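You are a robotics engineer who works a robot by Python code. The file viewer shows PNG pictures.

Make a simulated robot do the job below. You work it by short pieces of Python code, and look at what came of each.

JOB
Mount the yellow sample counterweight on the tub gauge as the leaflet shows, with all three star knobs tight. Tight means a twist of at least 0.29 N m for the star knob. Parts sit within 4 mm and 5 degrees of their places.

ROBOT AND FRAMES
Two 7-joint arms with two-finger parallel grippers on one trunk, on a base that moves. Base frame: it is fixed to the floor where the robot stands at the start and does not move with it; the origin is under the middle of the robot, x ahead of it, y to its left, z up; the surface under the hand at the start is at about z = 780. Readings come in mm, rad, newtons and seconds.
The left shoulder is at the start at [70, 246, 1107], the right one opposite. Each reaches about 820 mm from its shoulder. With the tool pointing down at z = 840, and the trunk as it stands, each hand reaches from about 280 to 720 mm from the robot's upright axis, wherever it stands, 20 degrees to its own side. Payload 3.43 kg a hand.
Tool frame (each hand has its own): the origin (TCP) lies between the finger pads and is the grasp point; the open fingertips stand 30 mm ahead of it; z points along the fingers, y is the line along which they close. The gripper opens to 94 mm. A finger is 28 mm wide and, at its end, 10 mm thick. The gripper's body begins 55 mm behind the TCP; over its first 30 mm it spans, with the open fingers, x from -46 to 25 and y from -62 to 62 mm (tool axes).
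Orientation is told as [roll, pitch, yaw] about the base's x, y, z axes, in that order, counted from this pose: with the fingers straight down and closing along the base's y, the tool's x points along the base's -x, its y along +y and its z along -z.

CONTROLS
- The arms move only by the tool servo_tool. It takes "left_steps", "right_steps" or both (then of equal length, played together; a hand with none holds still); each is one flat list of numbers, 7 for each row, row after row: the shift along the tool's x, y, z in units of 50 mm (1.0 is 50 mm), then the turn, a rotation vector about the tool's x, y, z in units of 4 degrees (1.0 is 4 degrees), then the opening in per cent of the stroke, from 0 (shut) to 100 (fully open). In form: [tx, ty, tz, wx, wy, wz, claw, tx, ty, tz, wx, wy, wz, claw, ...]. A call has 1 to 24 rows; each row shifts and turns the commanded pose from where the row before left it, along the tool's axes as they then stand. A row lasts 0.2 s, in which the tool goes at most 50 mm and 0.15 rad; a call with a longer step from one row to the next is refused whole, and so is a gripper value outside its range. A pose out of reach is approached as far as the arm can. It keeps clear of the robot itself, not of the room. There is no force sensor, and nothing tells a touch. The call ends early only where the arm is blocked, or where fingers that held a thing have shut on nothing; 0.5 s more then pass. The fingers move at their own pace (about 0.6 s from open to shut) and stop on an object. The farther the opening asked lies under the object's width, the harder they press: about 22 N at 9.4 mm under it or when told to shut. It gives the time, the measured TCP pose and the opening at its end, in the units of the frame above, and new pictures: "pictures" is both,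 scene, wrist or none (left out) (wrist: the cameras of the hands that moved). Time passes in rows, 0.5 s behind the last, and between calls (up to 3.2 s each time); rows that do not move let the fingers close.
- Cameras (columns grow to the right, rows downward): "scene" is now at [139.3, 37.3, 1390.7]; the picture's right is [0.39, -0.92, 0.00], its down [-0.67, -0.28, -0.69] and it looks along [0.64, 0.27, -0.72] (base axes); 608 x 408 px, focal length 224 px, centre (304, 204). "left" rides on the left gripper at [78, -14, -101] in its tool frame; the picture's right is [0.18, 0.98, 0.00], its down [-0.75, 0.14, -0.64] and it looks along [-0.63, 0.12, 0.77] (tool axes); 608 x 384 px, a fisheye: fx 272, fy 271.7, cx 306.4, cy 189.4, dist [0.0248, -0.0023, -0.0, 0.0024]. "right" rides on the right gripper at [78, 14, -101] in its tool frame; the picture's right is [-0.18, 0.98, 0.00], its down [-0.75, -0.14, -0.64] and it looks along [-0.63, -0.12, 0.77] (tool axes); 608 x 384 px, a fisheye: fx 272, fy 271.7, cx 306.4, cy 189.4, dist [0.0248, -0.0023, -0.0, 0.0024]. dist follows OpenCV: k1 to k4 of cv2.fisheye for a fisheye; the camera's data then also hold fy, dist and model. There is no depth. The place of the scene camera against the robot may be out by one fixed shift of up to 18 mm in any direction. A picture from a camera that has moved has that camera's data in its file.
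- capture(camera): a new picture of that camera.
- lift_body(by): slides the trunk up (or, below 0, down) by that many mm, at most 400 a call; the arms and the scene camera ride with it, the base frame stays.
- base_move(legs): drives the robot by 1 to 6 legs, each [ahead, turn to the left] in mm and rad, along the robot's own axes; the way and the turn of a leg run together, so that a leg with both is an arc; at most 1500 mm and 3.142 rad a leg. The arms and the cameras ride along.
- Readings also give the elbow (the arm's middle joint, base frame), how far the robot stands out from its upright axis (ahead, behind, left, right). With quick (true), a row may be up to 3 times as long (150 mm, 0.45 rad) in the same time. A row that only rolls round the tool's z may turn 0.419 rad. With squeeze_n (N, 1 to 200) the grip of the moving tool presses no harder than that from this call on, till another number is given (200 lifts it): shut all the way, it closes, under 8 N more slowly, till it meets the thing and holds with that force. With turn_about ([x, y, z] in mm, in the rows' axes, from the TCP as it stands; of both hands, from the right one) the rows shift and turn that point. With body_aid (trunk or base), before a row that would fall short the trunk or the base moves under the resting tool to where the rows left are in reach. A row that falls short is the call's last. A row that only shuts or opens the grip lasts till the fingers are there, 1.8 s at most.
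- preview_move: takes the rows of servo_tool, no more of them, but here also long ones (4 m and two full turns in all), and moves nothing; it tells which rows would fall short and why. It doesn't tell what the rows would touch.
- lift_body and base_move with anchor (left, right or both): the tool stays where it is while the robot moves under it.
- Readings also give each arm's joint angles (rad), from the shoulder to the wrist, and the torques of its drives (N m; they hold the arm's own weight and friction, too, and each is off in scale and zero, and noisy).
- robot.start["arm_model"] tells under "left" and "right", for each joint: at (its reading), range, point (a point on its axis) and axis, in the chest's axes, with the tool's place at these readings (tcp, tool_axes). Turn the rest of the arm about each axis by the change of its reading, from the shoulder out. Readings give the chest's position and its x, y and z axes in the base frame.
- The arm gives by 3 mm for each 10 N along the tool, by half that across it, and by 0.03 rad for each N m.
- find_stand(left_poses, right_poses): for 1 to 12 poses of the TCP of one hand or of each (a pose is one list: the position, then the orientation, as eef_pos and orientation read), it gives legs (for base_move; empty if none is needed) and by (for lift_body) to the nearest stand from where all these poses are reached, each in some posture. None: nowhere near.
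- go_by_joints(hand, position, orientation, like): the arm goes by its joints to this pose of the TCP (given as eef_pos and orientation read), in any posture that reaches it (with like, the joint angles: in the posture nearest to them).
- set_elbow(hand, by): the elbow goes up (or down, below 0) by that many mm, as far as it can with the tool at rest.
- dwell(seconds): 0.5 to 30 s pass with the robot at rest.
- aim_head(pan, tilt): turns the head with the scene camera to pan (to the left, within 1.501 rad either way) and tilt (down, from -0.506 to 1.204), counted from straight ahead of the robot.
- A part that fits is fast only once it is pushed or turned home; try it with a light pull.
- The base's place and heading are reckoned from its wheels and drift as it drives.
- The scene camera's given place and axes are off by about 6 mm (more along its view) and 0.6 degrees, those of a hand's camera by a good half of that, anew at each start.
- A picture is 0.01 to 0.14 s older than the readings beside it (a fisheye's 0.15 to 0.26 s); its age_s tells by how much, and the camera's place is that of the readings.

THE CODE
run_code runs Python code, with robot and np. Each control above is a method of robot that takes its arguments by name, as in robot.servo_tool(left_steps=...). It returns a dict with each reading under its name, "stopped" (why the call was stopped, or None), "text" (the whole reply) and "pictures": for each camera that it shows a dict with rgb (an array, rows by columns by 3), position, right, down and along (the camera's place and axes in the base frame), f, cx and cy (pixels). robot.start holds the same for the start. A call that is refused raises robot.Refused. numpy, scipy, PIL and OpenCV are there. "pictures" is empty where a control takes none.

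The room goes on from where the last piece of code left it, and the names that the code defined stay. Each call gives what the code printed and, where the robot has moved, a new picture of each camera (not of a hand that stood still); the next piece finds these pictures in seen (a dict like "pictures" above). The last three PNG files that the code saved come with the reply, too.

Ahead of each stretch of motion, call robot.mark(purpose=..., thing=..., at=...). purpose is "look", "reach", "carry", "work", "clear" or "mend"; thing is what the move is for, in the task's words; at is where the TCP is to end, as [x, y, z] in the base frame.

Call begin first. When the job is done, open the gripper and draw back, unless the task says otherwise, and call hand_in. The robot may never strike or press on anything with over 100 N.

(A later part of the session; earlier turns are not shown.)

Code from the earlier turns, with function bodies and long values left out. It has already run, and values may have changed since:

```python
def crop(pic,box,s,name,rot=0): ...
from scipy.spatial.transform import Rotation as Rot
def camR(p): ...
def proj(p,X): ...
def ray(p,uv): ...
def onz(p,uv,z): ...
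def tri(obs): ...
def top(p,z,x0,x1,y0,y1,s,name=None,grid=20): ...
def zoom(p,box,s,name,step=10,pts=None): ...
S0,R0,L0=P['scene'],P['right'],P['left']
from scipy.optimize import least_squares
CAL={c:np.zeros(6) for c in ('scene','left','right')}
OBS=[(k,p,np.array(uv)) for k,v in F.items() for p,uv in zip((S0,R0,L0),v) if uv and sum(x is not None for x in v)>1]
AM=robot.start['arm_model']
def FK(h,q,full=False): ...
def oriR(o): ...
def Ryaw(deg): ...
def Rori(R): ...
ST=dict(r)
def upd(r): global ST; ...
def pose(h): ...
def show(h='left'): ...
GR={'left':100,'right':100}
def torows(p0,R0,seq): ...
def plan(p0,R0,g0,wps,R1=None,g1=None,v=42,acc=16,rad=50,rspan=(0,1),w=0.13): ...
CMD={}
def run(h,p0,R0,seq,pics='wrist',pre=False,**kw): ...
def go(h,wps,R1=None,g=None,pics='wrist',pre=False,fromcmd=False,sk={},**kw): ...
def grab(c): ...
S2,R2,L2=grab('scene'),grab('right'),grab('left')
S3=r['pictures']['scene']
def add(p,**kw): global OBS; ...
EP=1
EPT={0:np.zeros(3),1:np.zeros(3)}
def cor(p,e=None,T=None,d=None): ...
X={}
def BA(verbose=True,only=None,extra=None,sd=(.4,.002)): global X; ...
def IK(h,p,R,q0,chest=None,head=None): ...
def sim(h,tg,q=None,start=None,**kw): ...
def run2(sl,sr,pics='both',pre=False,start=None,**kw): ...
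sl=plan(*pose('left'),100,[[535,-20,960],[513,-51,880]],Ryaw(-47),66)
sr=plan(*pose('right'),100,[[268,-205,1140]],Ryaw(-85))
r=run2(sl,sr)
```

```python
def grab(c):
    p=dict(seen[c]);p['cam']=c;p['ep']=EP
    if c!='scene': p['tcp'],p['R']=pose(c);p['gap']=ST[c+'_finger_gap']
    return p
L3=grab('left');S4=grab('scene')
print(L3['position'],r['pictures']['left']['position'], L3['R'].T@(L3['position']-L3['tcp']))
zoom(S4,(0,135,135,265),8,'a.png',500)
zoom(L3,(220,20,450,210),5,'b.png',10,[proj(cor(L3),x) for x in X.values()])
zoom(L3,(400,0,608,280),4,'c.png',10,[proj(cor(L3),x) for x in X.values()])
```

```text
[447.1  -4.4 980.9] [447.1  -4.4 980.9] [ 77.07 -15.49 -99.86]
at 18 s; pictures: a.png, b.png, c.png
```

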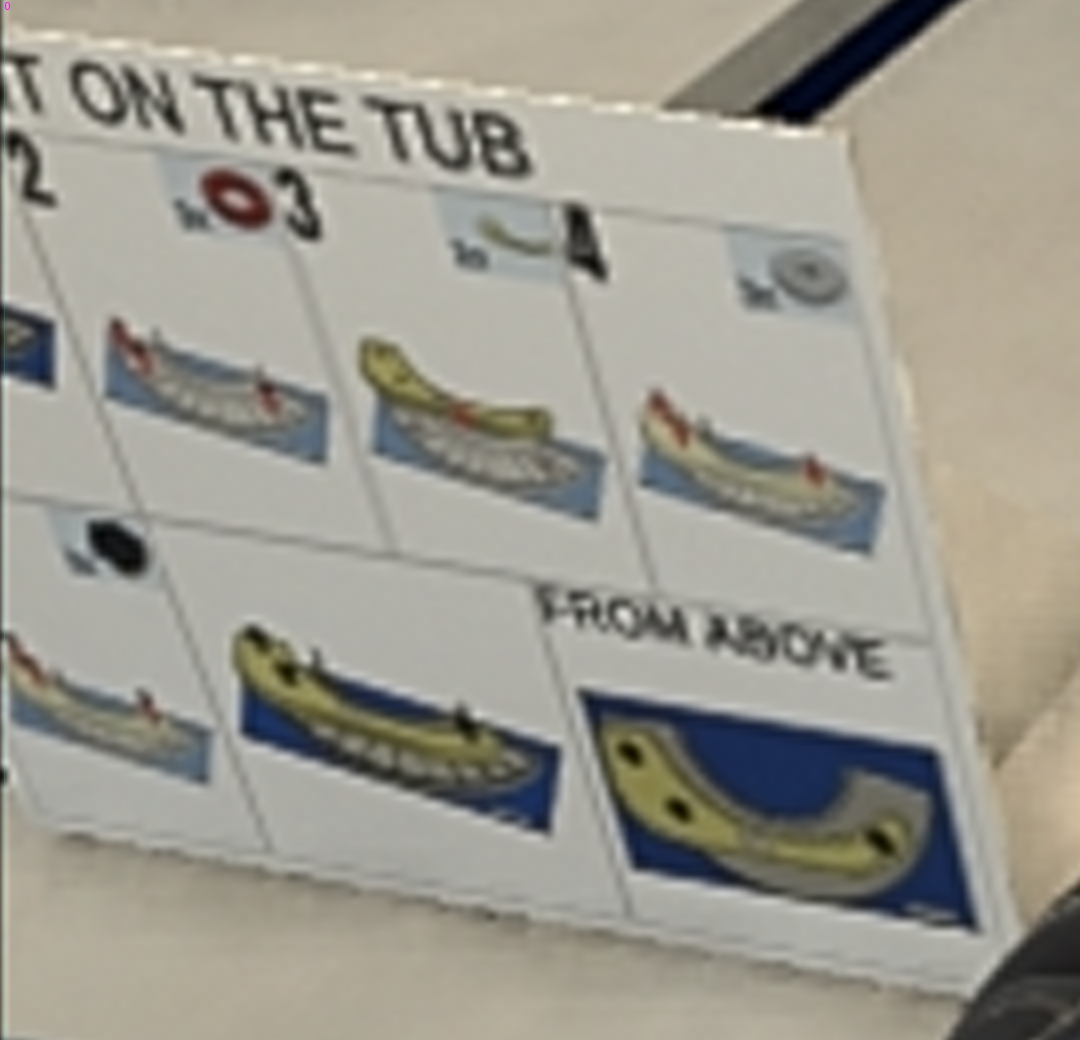

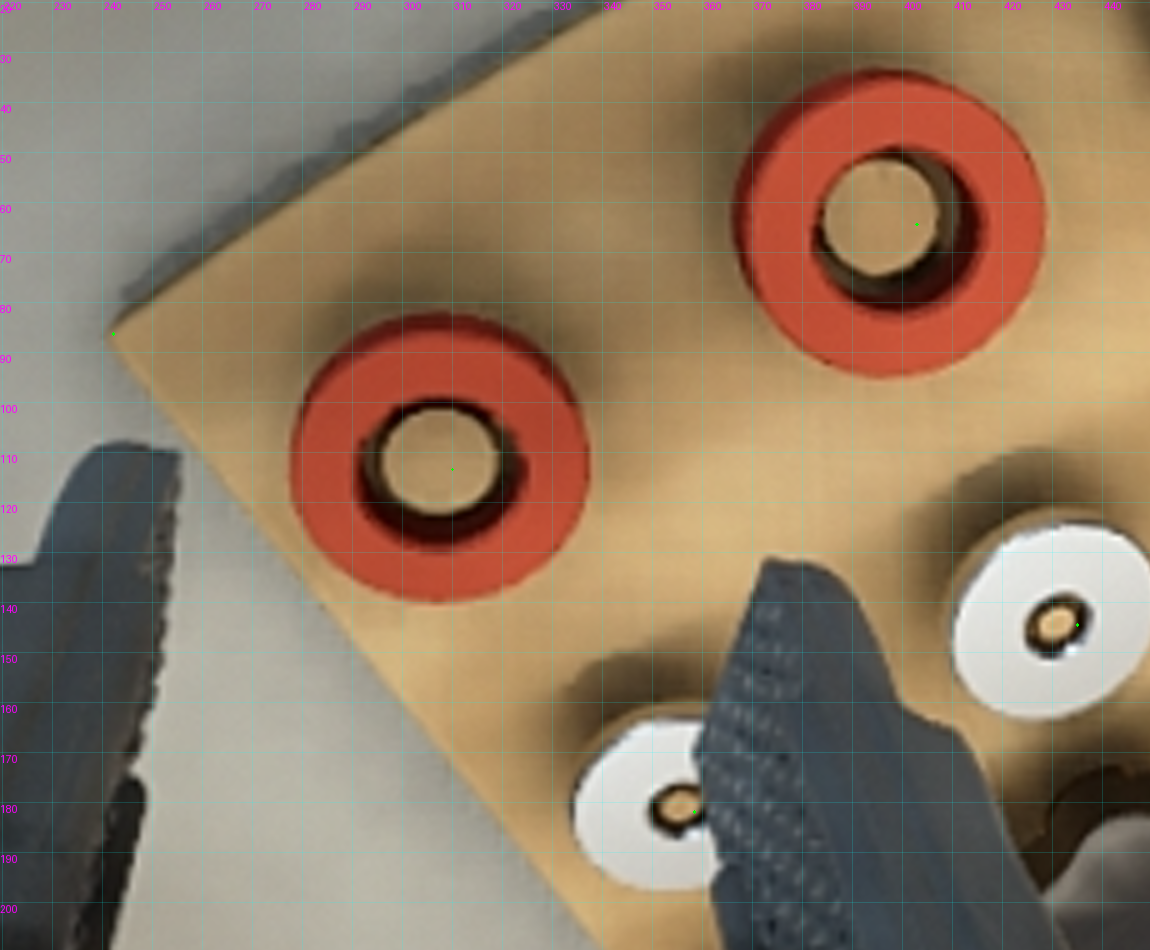

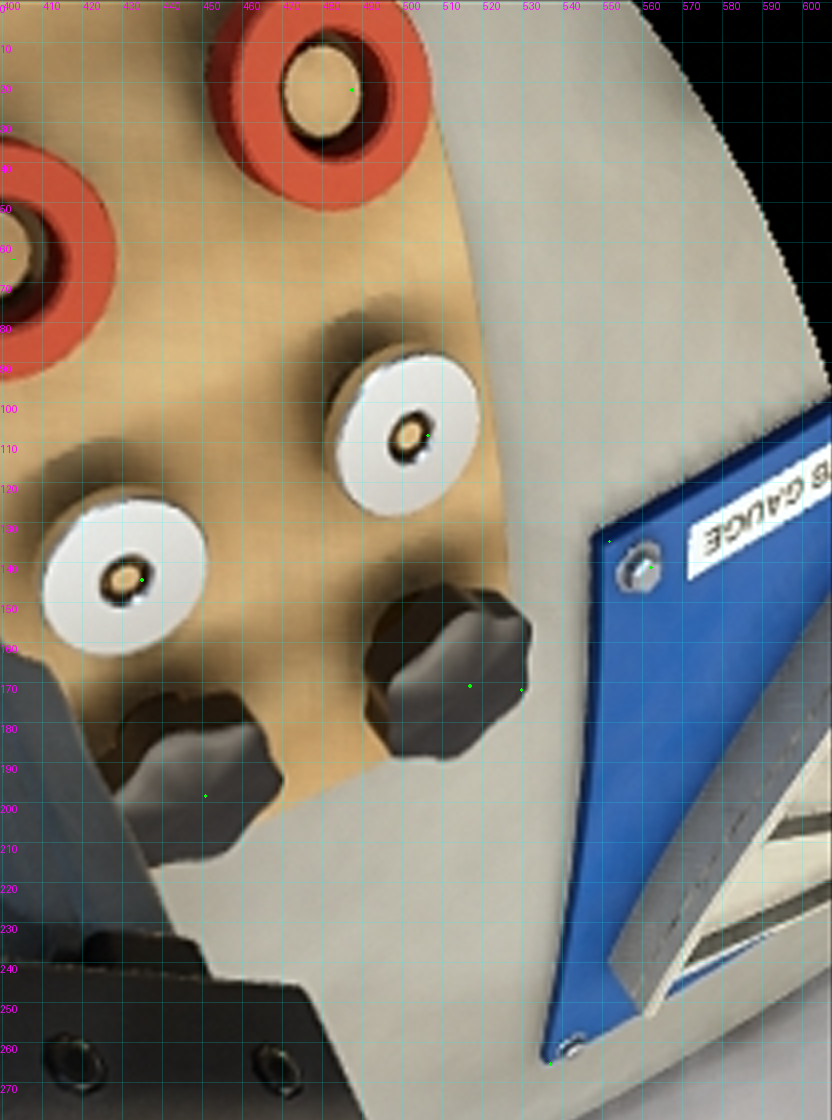

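```python
from scipy.ndimage import map_coordinates,gaussian_filter1d
def fitc(p,c,r0,w,sign,span=2.0,ang=None,axes=None,it=3,q=None,fixr=False):
    q=cor(p) if q is None else q
    img=p['rgb'].astype(float)@np.array(w,float);c=np.array(c,float);r=r0
    ex,ey=(np.eye(3)[0],np.eye(3)[1]) if axes is None else axes
    A=np.radians(np.arange(0,360,5.) if ang is None else np.array(ang,float));D=np.outer(np.cos(A),ex)+np.outer(np.sin(A),ey)
    for k in range(it):
        sp=span if k==0 else min(span,1.5)
        t=np.arange(-sp-.6,sp+.61,.1)
        uv=proj(q,c+D[:,None]*(r+t)[None,:,None])
        g=sign*gaussian_filter1d(map_coordinates(img,[uv[...,1],uv[...,0]],order=3,mode='nearest'),2.5,axis=1,order=1)[:,6:-6]
        j=g.argmax(1);gm=g.max(1);ok=(gm>.3*np.percentile(gm,70))&(j>0)&(j<g.shape[1]-1)&(uv[...,1].min(1)>0)
        rr=(r+t[6:-6][j])[ok];pts=np.c_[np.cos(A[ok])*rr,np.sin(A[ok])*rr]
        s=least_squares(lambda x:np.hypot(*(pts-x[:2]).T)-(r0 if fixr else x[2]),[0,0,r],loss='cauchy',f_scale=.15)
        P3=c+pts[:,:1]*ex+pts[:,1:]*ey
        c=c+s.x[0]*ex+s.x[1]*ey;r=r0 if fixr else s.x[2]
    return dict(c=c,r=r,uv=proj(q,c),mad=np.median(abs(s.fun)),n=int(ok.sum()),pts=proj(q,P3))
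def pf(n,f): print(n,f['c'],'r %.2f mad %.2f n %d'%(f['r'],f['mad'],f['n']),f['uv'])
pts=[]
for k,uv in dict(ringR=(307.5,113.5),ringM=(399.3,65.5),ringL=(483.5,23)).items():
    c=onz(cor(L3),uv,X[k][2])
    f=fitc(L3,c,12,(1,-1,0),1);pf(k+' in',f);g=fitc(L3,c,21,(1,-1,0),-1);pf(k+' out',g);pts+=[f['pts'],g['pts']]
    add(L3,**{k:(f['uv']+g['uv'])/2})
for k,uv in dict(wR=(355.5,181.5),wM=(431,144.5),wL=(502,108.5)).items():
    c=onz(cor(L3),uv,X[k][2])
    f=fitc(L3,c,5.5,(0,0,1),1);pf(k+' in',f);g=fitc(L3,c,18,(0,0,1),-1);pf(k+' out',g);pts+=[f['pts'],g['pts']]
    add(L3,**{k:g['uv']})
add(L3,trayNR=(241.6,85.6),blueNR=(548,134.7),bolt1=(560,141.8),blueFR=(536.2,265.5),trayFR=None)
add(L2,p1base=None)
for p in (L0,L2,L3):
    if 'tcp' not in p: p['tcp']=np.array(robot.start['left_eef_pos']);p['R']=oriR(robot.start['left_orientation'])
    print(p['R'].T@(p['position']-p['tcp']),np.degrees(Rot.from_matrix(camR(p)@p['R']).as_rotvec()))
BA()
zoom(L3,(260,0,540,210),4.5,'b.png',10,np.vstack(pts))
```

```text
ringR in [512.7  -52.76 809.83] r 11.09 mad 0.09 n 72 [307.45 114.21]
ringR out [512.72 -52.74 809.83] r 20.52 mad 0.10 n 69 [307.5 114.2]
ringM in [517.63  16.65 809.89] r 11.14 mad 0.10 n 72 [399.27  66.01]
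ringM out [517.6   16.63 809.89] r 20.60 mad 0.09 n 65 [399.23  65.99]
ringL in [519.51  84.83 809.88] r 11.07 mad 0.10 n 72 [483.35  23.26]
ringL out [519.6   85.   809.88] r 20.57 mad 0.09 n 53 [483.58  23.27]
wR in [585.38 -56.53 806.93] r 5.22 mad 0.12 n 62 [355.19 181.25]
wR out [586.1  -56.11 806.93] r 18.07 mad 0.12 n 44 [356.05 181.57]
wM in [589.51  12.43 806.91] r 5.93 mad 0.13 n 69 [431.2  144.78]
wM out [589.48  12.45 806.91] r 17.90 mad 0.10 n 72 [431.21 144.74]
wL in [592.86  80.94 806.89] r 5.75 mad 0.16 n 72 [502.18 109.02]
wL out [593.02  81.18 806.89] r 17.97 mad 0.11 n 70 [502.45 109.04]
[  76.68  -16.08 -101.34] [ 33.21  27.54 -75.98]
[  78.56  -15.14 -100.66] [ 33.17  27.52 -76.01]
[ 77.07 -15.49 -99.86] [ 33.22  27.56 -76.  ]
rms 0.26576639706118593
scene [ 6.26  3.22 15.52] [-0.32  0.22  0.27]
left [-1.05  3.19  1.9 ] [-0.17  0.51 -0.3 ]
right [ 0.12 -0.92 -1.11] [-0.04  0.13 -0.18]
ep 0 [ 1.96 -1.56] -0.3870688328606402
ringR [514.34 -52.27 807.35]
ringM [518.99  18.36 807.4 ]
ringL [520.8   87.85 807.4 ]
wR [589.14 -55.6  804.2 ]
wM [592.44  14.52 804.16]
wL [595.72  84.65 804.14]
kR [664.75 -59.46 809.79]
kM [654.47   9.07 809.72]
kL [665.39  82.21 809.78]
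trayNR [473.74 -84.33 784.53]
trayNL [483.21 123.58 784.54]
blueNR [679.47 151.27 780.2 ]
p1base [823.55 286.01 821.54]
p1tip [823.55 286.01 894.2 ]
h1 [535.63 258.16 837.51]
h2 [544.66 616.12 837.51]
h3 [637.4  673.14 837.51]
wc1 [471.07 306.57 835.16]
wc2 [515.58 225.89 834.41]
barN_R [444.21 287.41 794.93]
barN_L [445.28 308.27 798.4 ]
barF_R [644.09 278.88 796.64]
barF_L [643.87 300.76 796.84]
trayFR [703.89 -95.41 784.55]
trayFL [711.06 113.54 784.55]
bolt1 [692.88 163.92 785.83]
p2tip [833.97 645.8  894.26]
p3tip [924.76 699.54 894.18]
p3base [924.77 699.54 821.6 ]
blueFR [1001.62  138.11  780.28]
p2base [833.95 645.8  821.51]
  big p1base scene None [ 0.65 -1.04]
at 18 s; pictures: b.png
```

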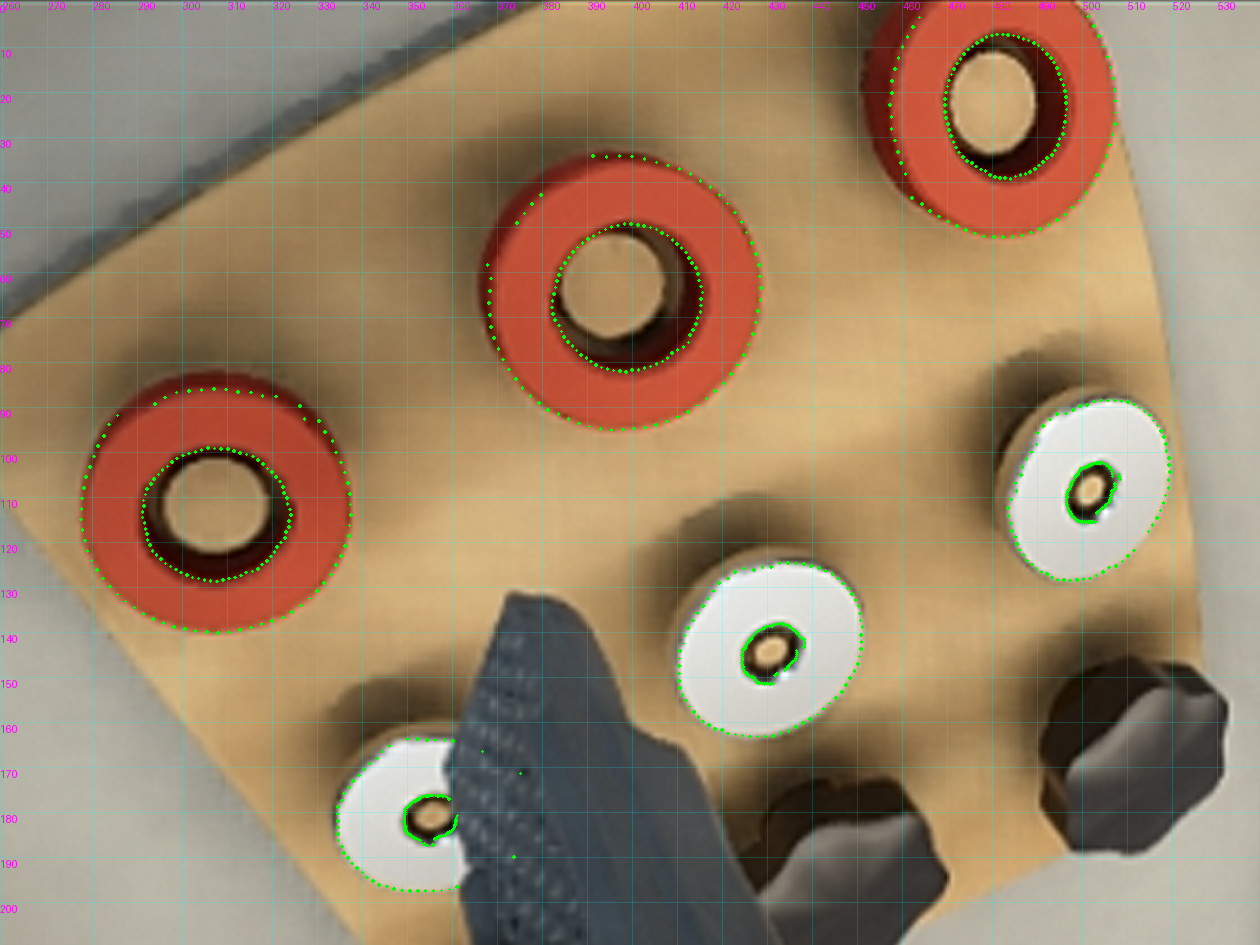

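```python
MP=[p['R'].T@(p['position']-p['tcp']) for p in (L0,L2,L3)]+[np.array([78,-14,-101.])]
MR=Rot.from_matrix([camR(p)@p['R'] for p in (L0,L2,L3)]).mean().as_matrix()
def toolcam(p=None,e=None):
    q=dict(L3 if p is None else p);q['position']=np.mean(MP,0);q['right'],q['down'],q['along']=MR
    return cor(q,e,np.zeros(3),np.zeros(6))
FT=[(93.9,(225.5,106.3),(398.5,136.8)),(61.8,(255.8,110.3),(372.3,131))]
for g,a,b in FT: print(g,onz(toolcam(),a,30),onz(toolcam(),b,30))
zoom(L3,(215,95,275,185),10,'a.png',10)
zoom(L3,(345,120,425,200),10,'b.png',10)
```

```text
93.9 [ 13.49 -46.41  30.  ] [13.71 49.96 30.  ]
61.8 [ 13.54 -30.07  30.  ] [13.67 33.74 30.  ]
at 18 s; pictures: a.png, b.png
```

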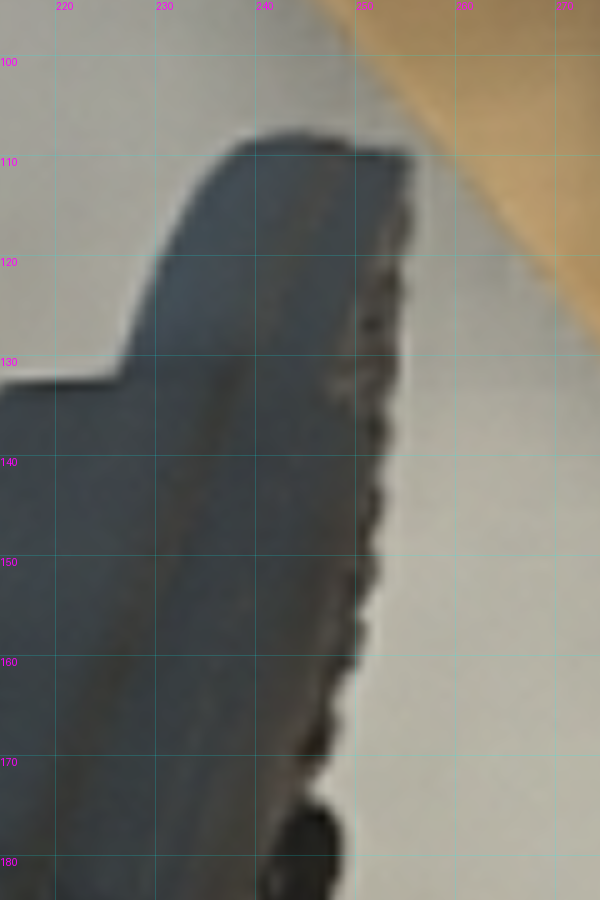

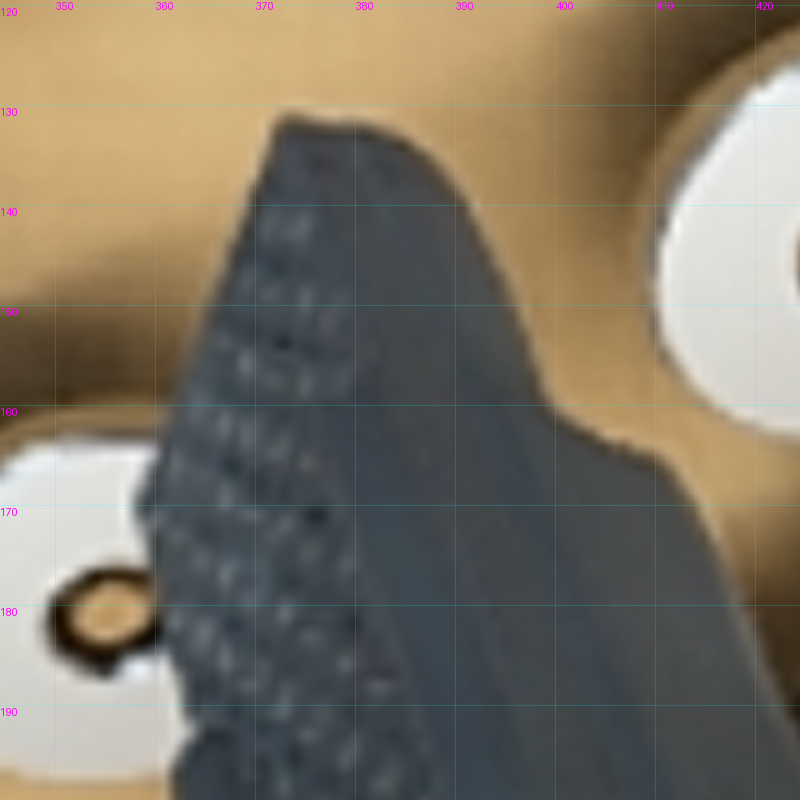

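```python
print(onz(toolcam(),(357.8,169.5),30),onz(toolcam(),(382.5,175),30))
def fing(N,E):
    q=toolcam(None,E[1]);r=[];gs=[]
    for g,a,b in FT:
        A,B=onz(q,a,30),onz(q,b,30);r+=[(A[1]+B[1])/2/.2,(A[0]-B[0])/.3];gs.append(B[1]-A[1]-g)
    C=onz(q,(357.8,169.5),30)
    r+=[(C[0]+B[0])/2/.4,(gs[0]-gs[1])/.25,(gs[0]-.5)/.8]
    return r
def avgpos(p):
    if p['cam']=='left' and not p.get('avg'):
        p['position']=(p['position']+p['tcp']+p['R']@np.mean(MP,0))/2;p['avg']=True
for p in (L0,L2,L3): avgpos(p)
add(L3,wR=(355.3,181.5))
BA(extra=fing)
for g,a,b in FT: print(g,onz(toolcam(),a,30),onz(toolcam(),b,30))
c=X['ringL'];pf('L',fitc(L3,c,21,(1,-1,0),-1))
def circ(c,r,n=48): A=np.linspace(0,2*np.pi,n,endpoint=False);return np.array(c)+r*np.c_[np.cos(A),np.sin(A),0*A]
zoom(L3,(400,0,540,200),6,'b.png',10,proj(cor(L3),np.vstack([circ(c,21),circ(c-[0,0,8],21),circ(X['wL']-[0,0,4],18),X['kL'][None]])))
```

```text
[-13.17  33.62  30.  ] [-14.02  50.3   30.  ]
rms 0.2649047039723233
scene [ 7.17  4.   17.18] [-0.34  0.31  0.33]
left [-2.56  2.61  4.03] [-0.2   0.4  -0.25]
right [-0.71 -1.18  0.42] [-0.03  0.03 -0.14]
ep 0 [ 1.41 -1.79] -0.4180398303099452
ringR [514.02 -54.03 805.8 ]
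ringM [518.79  16.59 805.86]
ringL [520.71  86.03 805.85]
wR [588.63 -57.8  802.59]
wM [592.22  12.59 802.58]
wL [595.6   82.68 802.55]
kR [664.34 -61.58 808.23]
kM [654.18   6.97 808.17]
kL [665.23  80.08 808.22]
trayNR [473.35 -86.05 782.96]
trayNL [483.2  121.84 782.97]
blueNR [679.44 149.08 778.57]
p1base [823.78 283.48 819.78]
p1tip [823.77 283.48 892.4 ]
h1 [535.85 256.28 835.91]
h2 [545.47 613.58 835.91]
h3 [638.16 670.28 835.91]
wc1 [471.43 304.8  833.58]
wc2 [515.75 224.09 832.79]
barN_R [444.55 285.67 793.38]
barN_L [445.66 306.5  796.85]
barF_R [644.31 276.69 795.03]
barF_L [644.12 298.57 795.22]
trayFR [703.39 -97.62 782.98]
trayFL [710.94 111.28 782.98]
bolt1 [692.85 161.69 784.2 ]
p2tip [834.8  642.89 892.45]
p3tip [925.57 696.32 892.37]
p3base [925.57 696.33 819.83]
blueFR [1001.32  135.27  778.65]
p2base [834.78 642.9  819.75]
  big p1base scene None [ 0.64 -1.05]
93.9 [ 13.19 -47.48  30.  ] [13.26 47.42 30.  ]
61.8 [ 13.22 -31.37  30.  ] [13.25 31.46 30.  ]
L [520.79  86.14 805.85] r 20.94 mad 0.09 n 53 [483.58  23.26]
at 18 s; pictures: b.png
```

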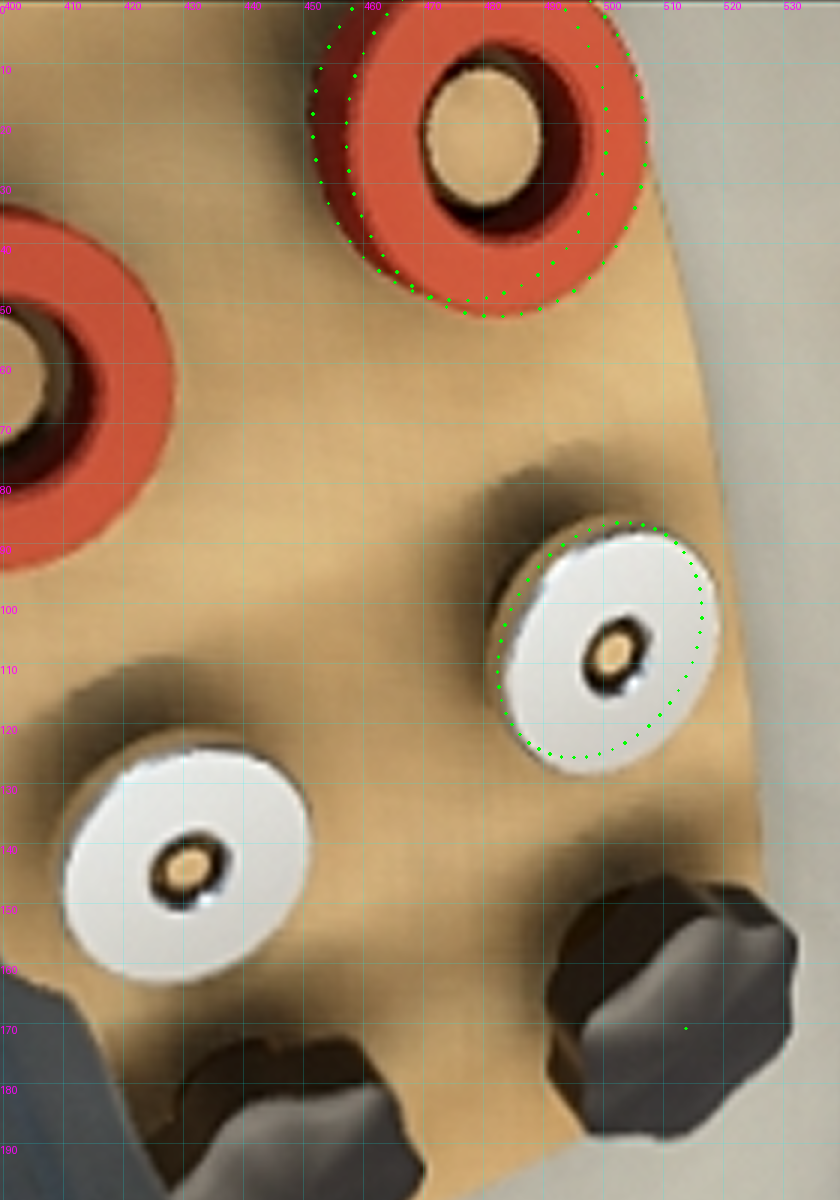

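```python
def wrist():
    p=ST['pictures']['left'];p['ep']=EP;p['gap']=ST['left_finger_gap']
    if not p.get('avg'): MP.append(p['R'].T@(p['position']-p['tcp']))
    avgpos(p);return p
def est(p):
    d=p.get('d',np.zeros(6));return p['position']-p['R']@np.mean(MP,0)+d[:3],Rot.from_rotvec(d[3:]).as_matrix()@p['R']
def gofrom(p,wps,R1=None,g=None,tail=[],pics='wrist',pre=False,sk={},**kw):
    p0,R0=est(p);seq=plan(p0,R0,GR['left'],wps,R1,g,**kw)
    seq+=[(seq[-1][0],seq[-1][1],x) for x in tail]
    t=robot.preview_move(left_steps=torows(p0,R0,seq)[:168])['text']
    if pre or 'fall short' in t: print(len(seq),t);return
    run('left',p0,R0,seq,pics,**sk);return wrist()
robot.mark(purpose="reach",thing="first red ring",at=[514,-54,827])
L4=gofrom(L3,[[514,-54,850],[514,-54,827.5]],Ryaw(-47),v=22,acc=10)
f=fitc(L4,X['ringR'],11.3,(1,-1,0),1,span=3);pf('ring',f)
print('in tool',est(L4)[1].T@(f['c']-est(L4)[0]))
```

```text
left t 18.9 [515.1 -52.8 826.7] [ -0.17   0.17 -47.1 ] gap 61.8 
  q [ 2.04 -0.25  0.68  1.32 -0.37 -1.04  1.15] tau [14.36  4.9   4.13 -5.47 -0.06  0.09  0.  ] elb [532.5, 221.8, 1212.6] chest [183.9, 313.7, 1105.6]
  err [ 1.1  1.2 -0.8] [ 0.01  0.24 -0.1 ]
ring [516.8  -53.26 805.8 ] r 11.57 mad 0.13 n 72 [313.25 153.33]
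in tool [-1.78  1.16 20.49]
at 19 s; pictures: scene, left
```

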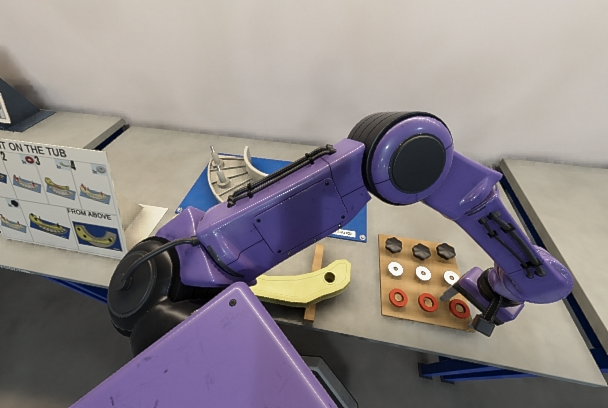

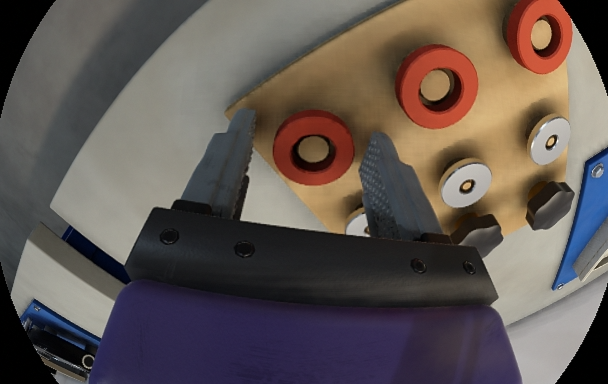

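```python
def snap(c='left'):
    r=robot.capture(camera=c)
    if 'left_eef_pos' in r: upd(r)
    p=r['pictures'][c];p['cam']=c;p['ep']=EP
    if c!='scene':
        p['tcp'],p['R']=pose(c);p['gap']=ST[c+'_finger_gap']
    if c=='left':
        m=p['R'].T@(p['position']-p['tcp'])
        if np.abs(m-MP[-1]).max()>1e-6: MP.append(m)
        avgpos(p)
    return p
r=robot.capture(camera='left');print(r['text'],r['pictures']['left']['position'],L4['position'])
L4b=snap()
def tray(p,keys,span=3):
    pts=[]
    for k in keys:
        if k[0]=='r': f=fitc(p,X[k],11.3,(1,-1,0),1,span=span)
        else: f=fitc(p,X[k],18.2,(0,0,1),-1,span=span)
        pf(k,f);pts.append(f['pts'])
        if f['mad']<.2 and f['n']>40: add(p,**{k:f['uv']})
    return np.vstack(pts)
pts=tray(L4b,['ringR','ringM','ringL','wM','wL'])
zoom(L4b,(400,90,608,270),6,'b.png',10,pts)
```

```text
taken [450.9  -6.2 926.7] [451.18  -6.25 927.1 ]
ringR [516.83 -53.23 805.8 ] r 11.55 mad 0.11 n 72 [313.34 153.34]
ringM [521.81  18.87 805.86] r 11.53 mad 0.09 n 72 [440.41  89.99]
ringL [523.65  89.66 805.85] r 11.52 mad 0.10 n 72 [545.93  36.11]
wM [589.9   13.41 802.58] r 17.87 mad 0.11 n 38 [463.44 180.67]
wL [598.6   85.14 802.55] r 18.57 mad 0.35 n 48 [550.5  140.95]
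at 19 s; pictures: b.png
```

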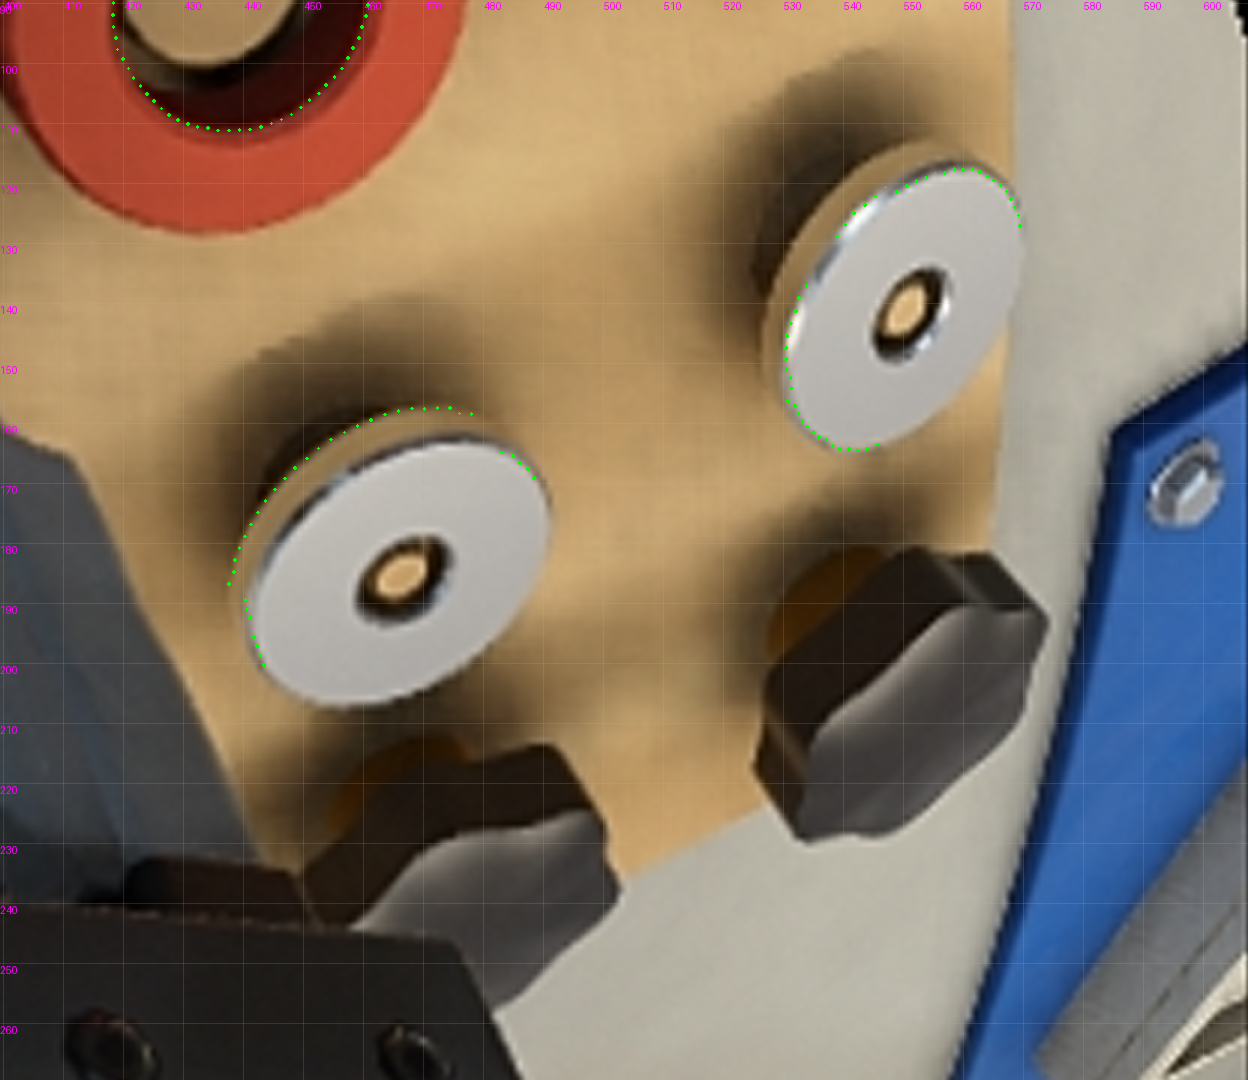

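```python
add(L4b,wM=(466.3,185.8),wL=(550.7,141.7),blueNR=(585.5,165.5),bolt1=(597.7,170.5))
def rel(rows,pics='wrist',h='left',**kw):
    # rows: (dx,dy,dz in base mm, yaw step deg, grip)
    p0,R0=pose(h);p,R=p0.copy(),R0.copy();seq=[]
    for dx,dy,dz,a,g in rows:
        p=p+[dx,dy,dz];R=R@Rot.from_rotvec([0,0,-np.radians(a)]).as_matrix();seq.append((p,R,g))
    run(h,p0,R0,seq,pics,**kw)
    if pics and h=='left': return wrist()
robot.mark(purpose="reach",thing="first red ring",at=[515,-53,829])
L5=rel([(0.5,0.5,2,0,55),(0,0,0,0,0)])
def held(p,r0=11.3,w=(1,-1,0),sign=1,z=20,ang=None,c=None,span=3):
    q=toolcam(p);f=fitc(p,[0,0,z] if c is None else c,r0,w,sign,span=span,q=q,ang=ang)
    o=q['position'];c=o+(f['c']-o)*r0/f['r'];pf('held',f);print('   by size',c);return c,f
c,f=held(L5)
if 36<ST['left_finger_gap']<44:
    robot.mark(purpose="carry",thing="first red ring",at=[824,283,849])
    L6=gofrom(L5,[[515,-53,900],[800,260,945],[823.8,283.5,932]],Ryaw(-30),rad=45)
    c,f=held(L6)
    zoom(L6,(240,70,400,220),7,'b.png',10,np.vstack([f['pts'],proj(cor(L6),np.vstack([circ(X['p1tip'],4,16),circ(X['p1base'],18)]))]))
```

```text
left t 19.8 [515.3 -53.1 828.7] [ -0.17   0.06 -47.1 ] gap 41.4 
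  q [ 2.05 -0.24  0.68  1.33 -0.37 -1.03  1.15] tau [14.95  4.83  3.67 -5.37  0.    0.    0.03] elb [533.3, 223.0, 1212.0] chest [183.7, 313.6, 1105.6]
  err [-0.3 -0.8  0. ] [-0.08 -0.08 -0.  ]
held [-1.46  0.92 20.  ] r 11.67 mad 0.17 n 72 [312.27 153.84]
   by size [ 0.9   0.35 16.19]
left t 23.4 [823.4 284.1 932.9] [  0.34   0.06 -30.08] gap 41.4 
  q [ 2.58  0.75  0.16  1.69 -0.52 -1.23  0.76] tau [12.35 -6.96  5.28 -5.3   0.03 -0.03 -0.08] elb [630.2, 511.5, 1274.5] chest [184.5, 315.2, 1105.9]
  err [-0.4  0.6  0.9] [ 0.33 -0.12 -0.08]
held [-1.12  0.43 20.  ] r 11.50 mad 0.18 n 66 [311.52 153.64]
   by size [ 0.17  0.13 17.94]
at 23 s; pictures: scene, left, b.png
```

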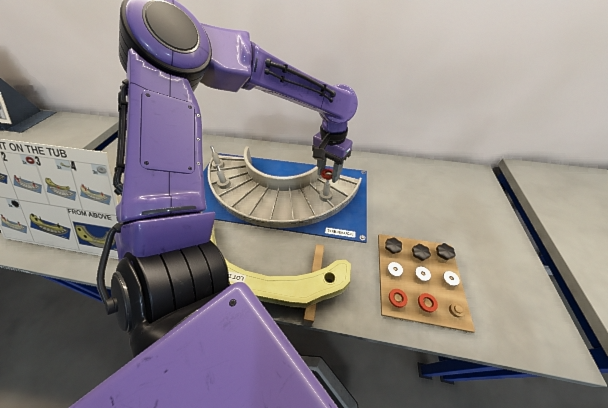

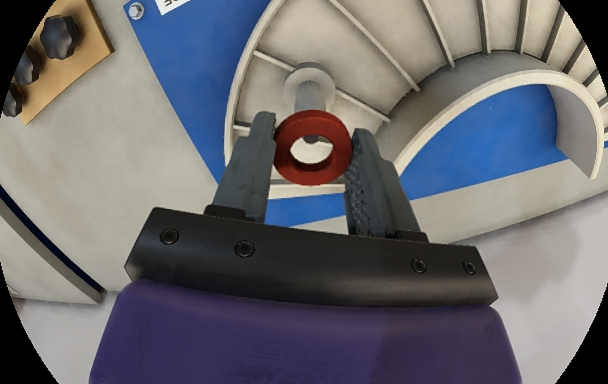

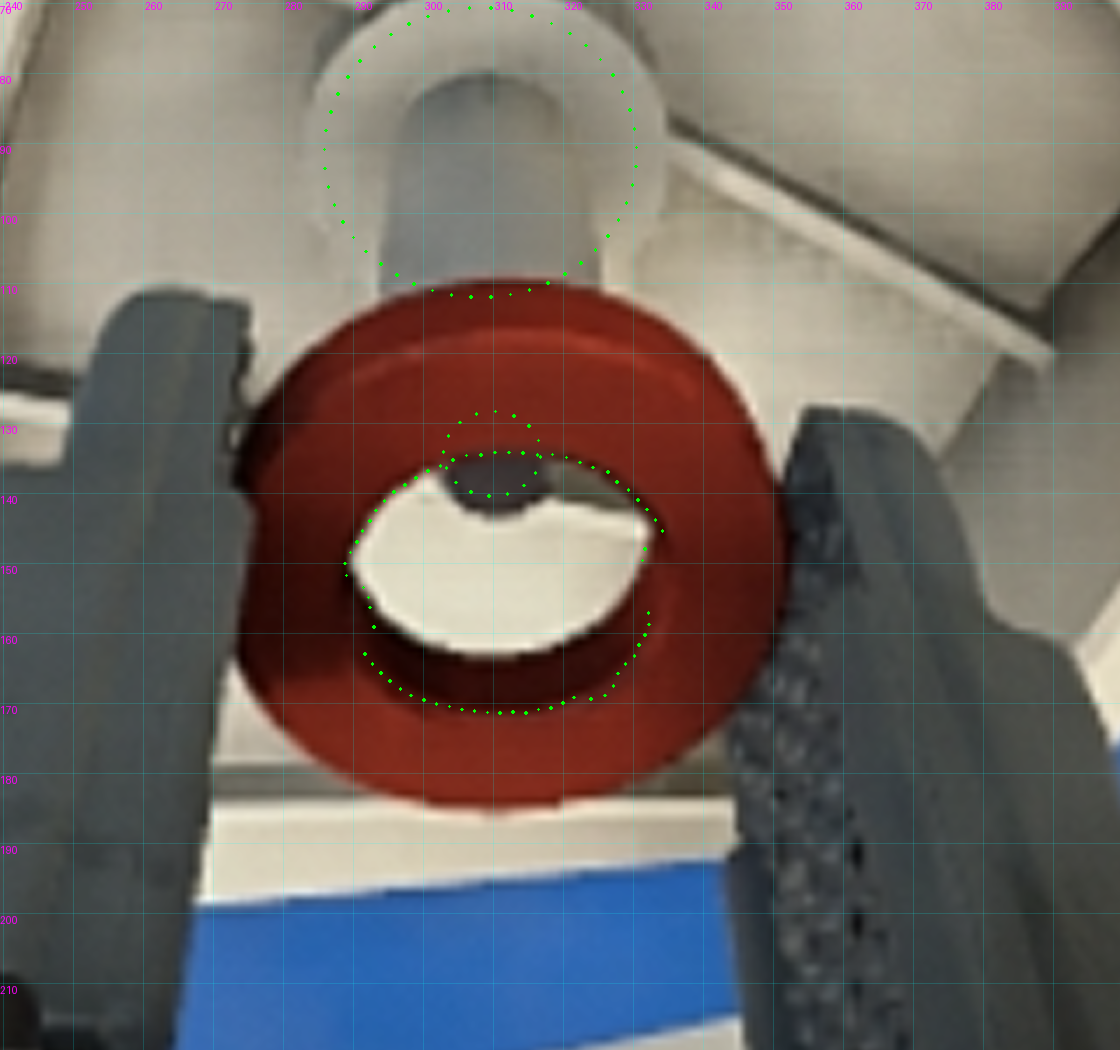

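```python
def camang(p,c):
    d=cor(p)['position']-c;return np.degrees(np.arctan2(d[1],d[0]))
a=camang(L6,X['p1base'])
f=fitc(L6,X['p1base'],10,(1,1,1),1,ang=a+np.arange(-75,76,4));pf('postbase',f)
g=fitc(L6,X['p1base'],21,(1,1,1),-1,ang=a+np.arange(-100,101,4));pf('shoulder',g)
h=fitc(L6,onz(cor(L6),(310.5,136.5),892.4),4,(1,1,1),1,ang=a+180+np.arange(-85,86,4));pf('tip',h)
zoom(L6,(270,50,350,150),9,'b.png',10,np.vstack([f['pts'],g['pts'],h['pts']]))
zoom(L6,(0,0,200,150),6,'a.png',10,[proj(cor(L6),x) for x in X.values()])
```

```text
postbase [824.98 283.76 819.78] r 11.33 mad 0.10 n 29 [308.97  93.08]
shoulder [824.23 283.95 819.78] r 21.19 mad 0.09 n 40 [308.89  92.2 ]
tip [824.67 283.8  892.4 ] r 5.24 mad 0.08 n 35 [310.83 135.53]
at 23 s; pictures: b.png, a.png
```

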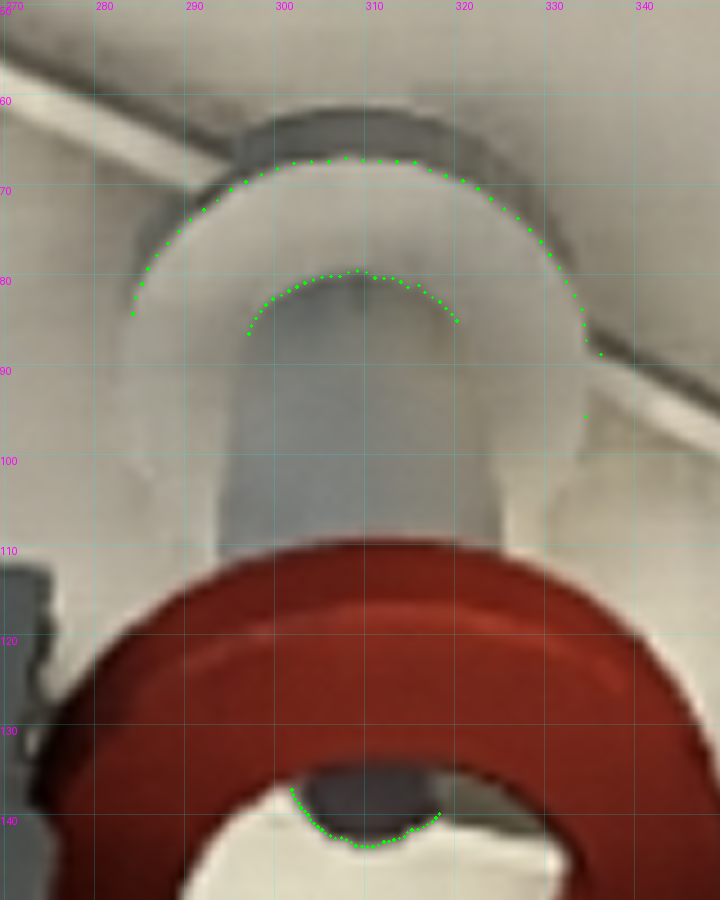

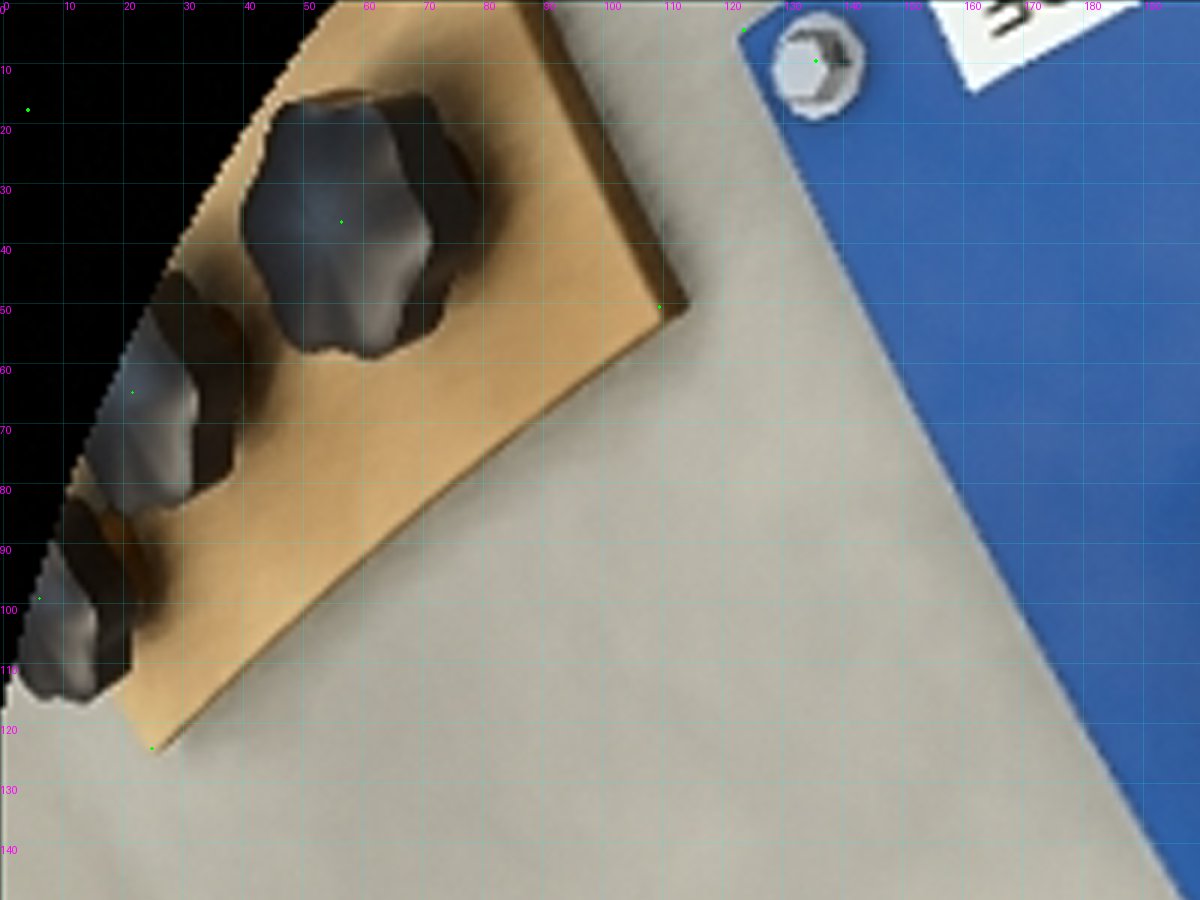

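```python
add(L6,p1base=g['uv'],p1tip=h['uv'],blueNR=(122.3,5.6),trayFL=(109.8,52.8),trayFR=(25.3,125.3),kL=(54.8,37.3))
OBS=[o for o in OBS if o[0]!='bolt1']
BA(extra=fing,sd=(.7,.002),only=['p1base','p1tip','p2tip','p3tip','ringM','ringL','wL','kL','blueNR'])
def axdist(p,uv,c):
    q=cor(p);d=ray(q,uv);n=np.cross(d,[0,0,1]);n/=np.linalg.norm(n);return (q['position']-c)@n
print([axdist(L6,uv,X['p1tip']) for uv in [(293.6,109),(325,108),(295.3,92),(323,95)]])
def intool(p,Xw): t,R=est(p);return R.T@(Xw-t)
print('tip',intool(L6,X['p1tip']),'base',intool(L6,X['p1base']),est(L6)[0],np.degrees(Rori(est(L6)[1])))
q=toolcam(L6)
pf('outer far',fitc(L6,[0,0,19],21,(1,-1,0),-1,q=q,ang=np.arange(115,246,4),fixr=True))
pf('outer near bottom',fitc(L6,[0,0,27],21,(1,-1,0),-1,q=q,ang=np.arange(-60,61,4),fixr=True))
print('L4b',intool(L4b,X['ringR']))
```

```text
rms 0.28530221956096025
scene [ 6.29  3.57 17.83] [-0.28  0.36  0.31]
left [-2.43  2.82  3.8 ] [-0.25  0.4  -0.24]
right [ 0.68 -1.07 -0.34] [-0.08  0.03 -0.11]
ep 0 [ 2.13 -2.05] -0.4094487575152459
ringM [519.6   17.53 807.92]
ringL [521.33  86.81 807.93]
wL [596.33  83.4  804.21]
kL [665.44  80.52 810.49]
blueNR [680.22 149.03 780.96]
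p1base [823.9  283.79 821.46]
p1tip [823.9  283.79 894.03]
p2tip [834.99 642.01 894.08]
p3tip [925.64 695.39 893.99]
  big p1base scene None [ 0.57 -1.01]
  big blueNR left [515.1 -52.8 826.7] [ 0.44 -1.24]
[np.float64(11.000253788410133), np.float64(-10.636278879167024), np.float64(10.784457919286961), np.float64(-10.82503393074843)]
tip [-1.12  0.26 37.96] base [ -1.17  -0.19 110.54] [822.71 283.9  931.99] [  0.36   0.05 -30.19]
outer far [-1.13  0.06 19.  ] r 21.00 mad 0.09 n 33 [310.56 153.97]
outer near bottom [-0.56  0.55 27.  ] r 21.00 mad 0.10 n 31 [311.43 145.25]
L4b [-0.22  0.85 17.91]
at 23 s; pictures: none, as the robot has not moved
```

```python
def trel(rows,pics='wrist',h='left',**kw):
    # rows: (tx,ty,tz mm in tool axes, wx,wy,wz deg, grip)
    flat=[]
    for r_ in rows: flat+=[r_[0]/50,r_[1]/50,r_[2]/50,r_[3]/4,r_[4]/4,r_[5]/4,r_[6]]
    r=upd(robot.servo_tool(**{h+'_steps':[float(x) for x in flat]},**({'pictures':pics} if pics else {}),**kw));GR[h]=rows[-1][6];show(h)
    if pics and h=='left': return wrist()
robot.mark(purpose="carry",thing="first red ring",at=[824,284,850])
L7=trel([(-0.6,0.1,10,0,0,0,0)]+[(0,0,d,0,0,0,0) for d in (14,12,12,14,14,6)])
print(est(L7)[0]);zoom(L7,(220,70,420,240),5,'b.png',10,proj(cor(L7),np.vstack([circ(X['p1tip'],5,16),circ(X['p1base'],21)])))
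```

```text
left t 25.3 [824.8 282.2 856.7] [  0.06  -0.23 -30.14] gap 41.4 
  q [ 2.38  0.75  0.19  1.66 -0.64 -1.04  0.72] tau [ 8.41 -5.39  2.81 -1.42  0.12 -0.02  0.16] elb [651.1, 492.4, 1241.6] chest [182.5, 315.3, 1106.4]
[824.74 282.26 856.24]
at 25 s; pictures: scene, left, b.png
```

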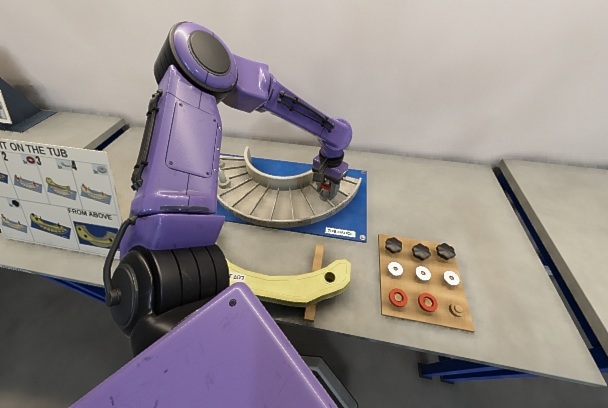

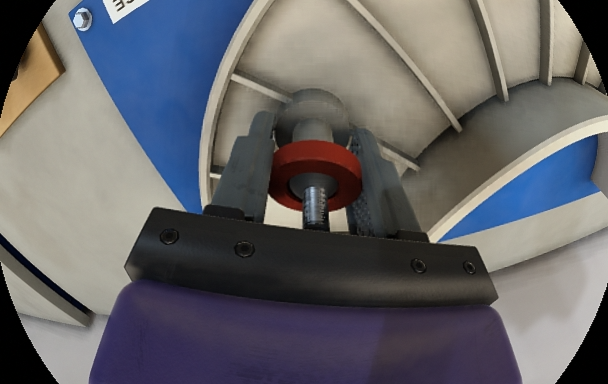

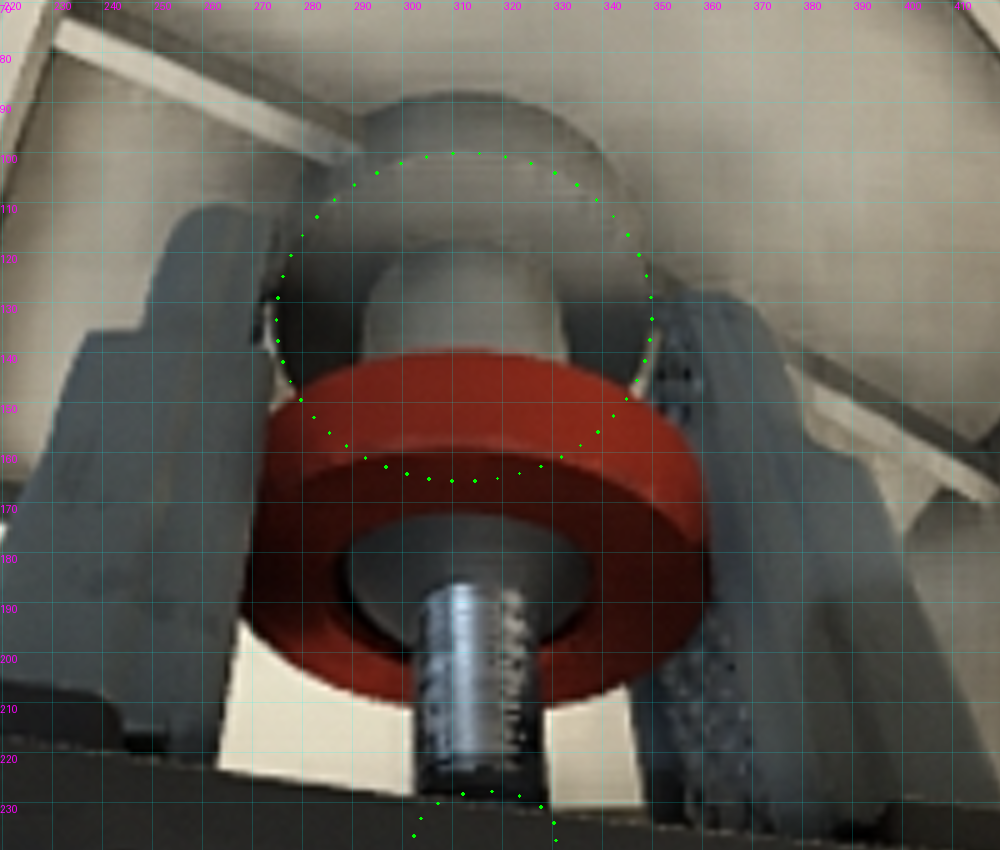

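```python
robot.mark(purpose="mend",thing="first red ring",at=[824,283,858])
L8=trel([(0,0,-7,0,0,0,0),(0,0,-1,0,0,0,60)])
L8=snap()
print(est(L8)[0]);zoom(L8,(220,70,420,240),5,'b.png',10,proj(cor(L8),np.vstack([circ(X['p1base']+[0,0,8],21)])))
```

```text
left t 26.3 [825.7 284.1 858.3] [ -0.06  -0.23 -30.02] gap 56.3 
  q [ 2.4   0.76  0.18  1.67 -0.64 -1.04  0.72] tau [12.63 -6.15  5.02 -4.58  0.04 -0.08  0.01] elb [650.9, 494.4, 1243.6] chest [184.4, 314.2, 1105.3]
[825.8  283.29 858.95]
at 26 s; pictures: scene, left, b.png
```

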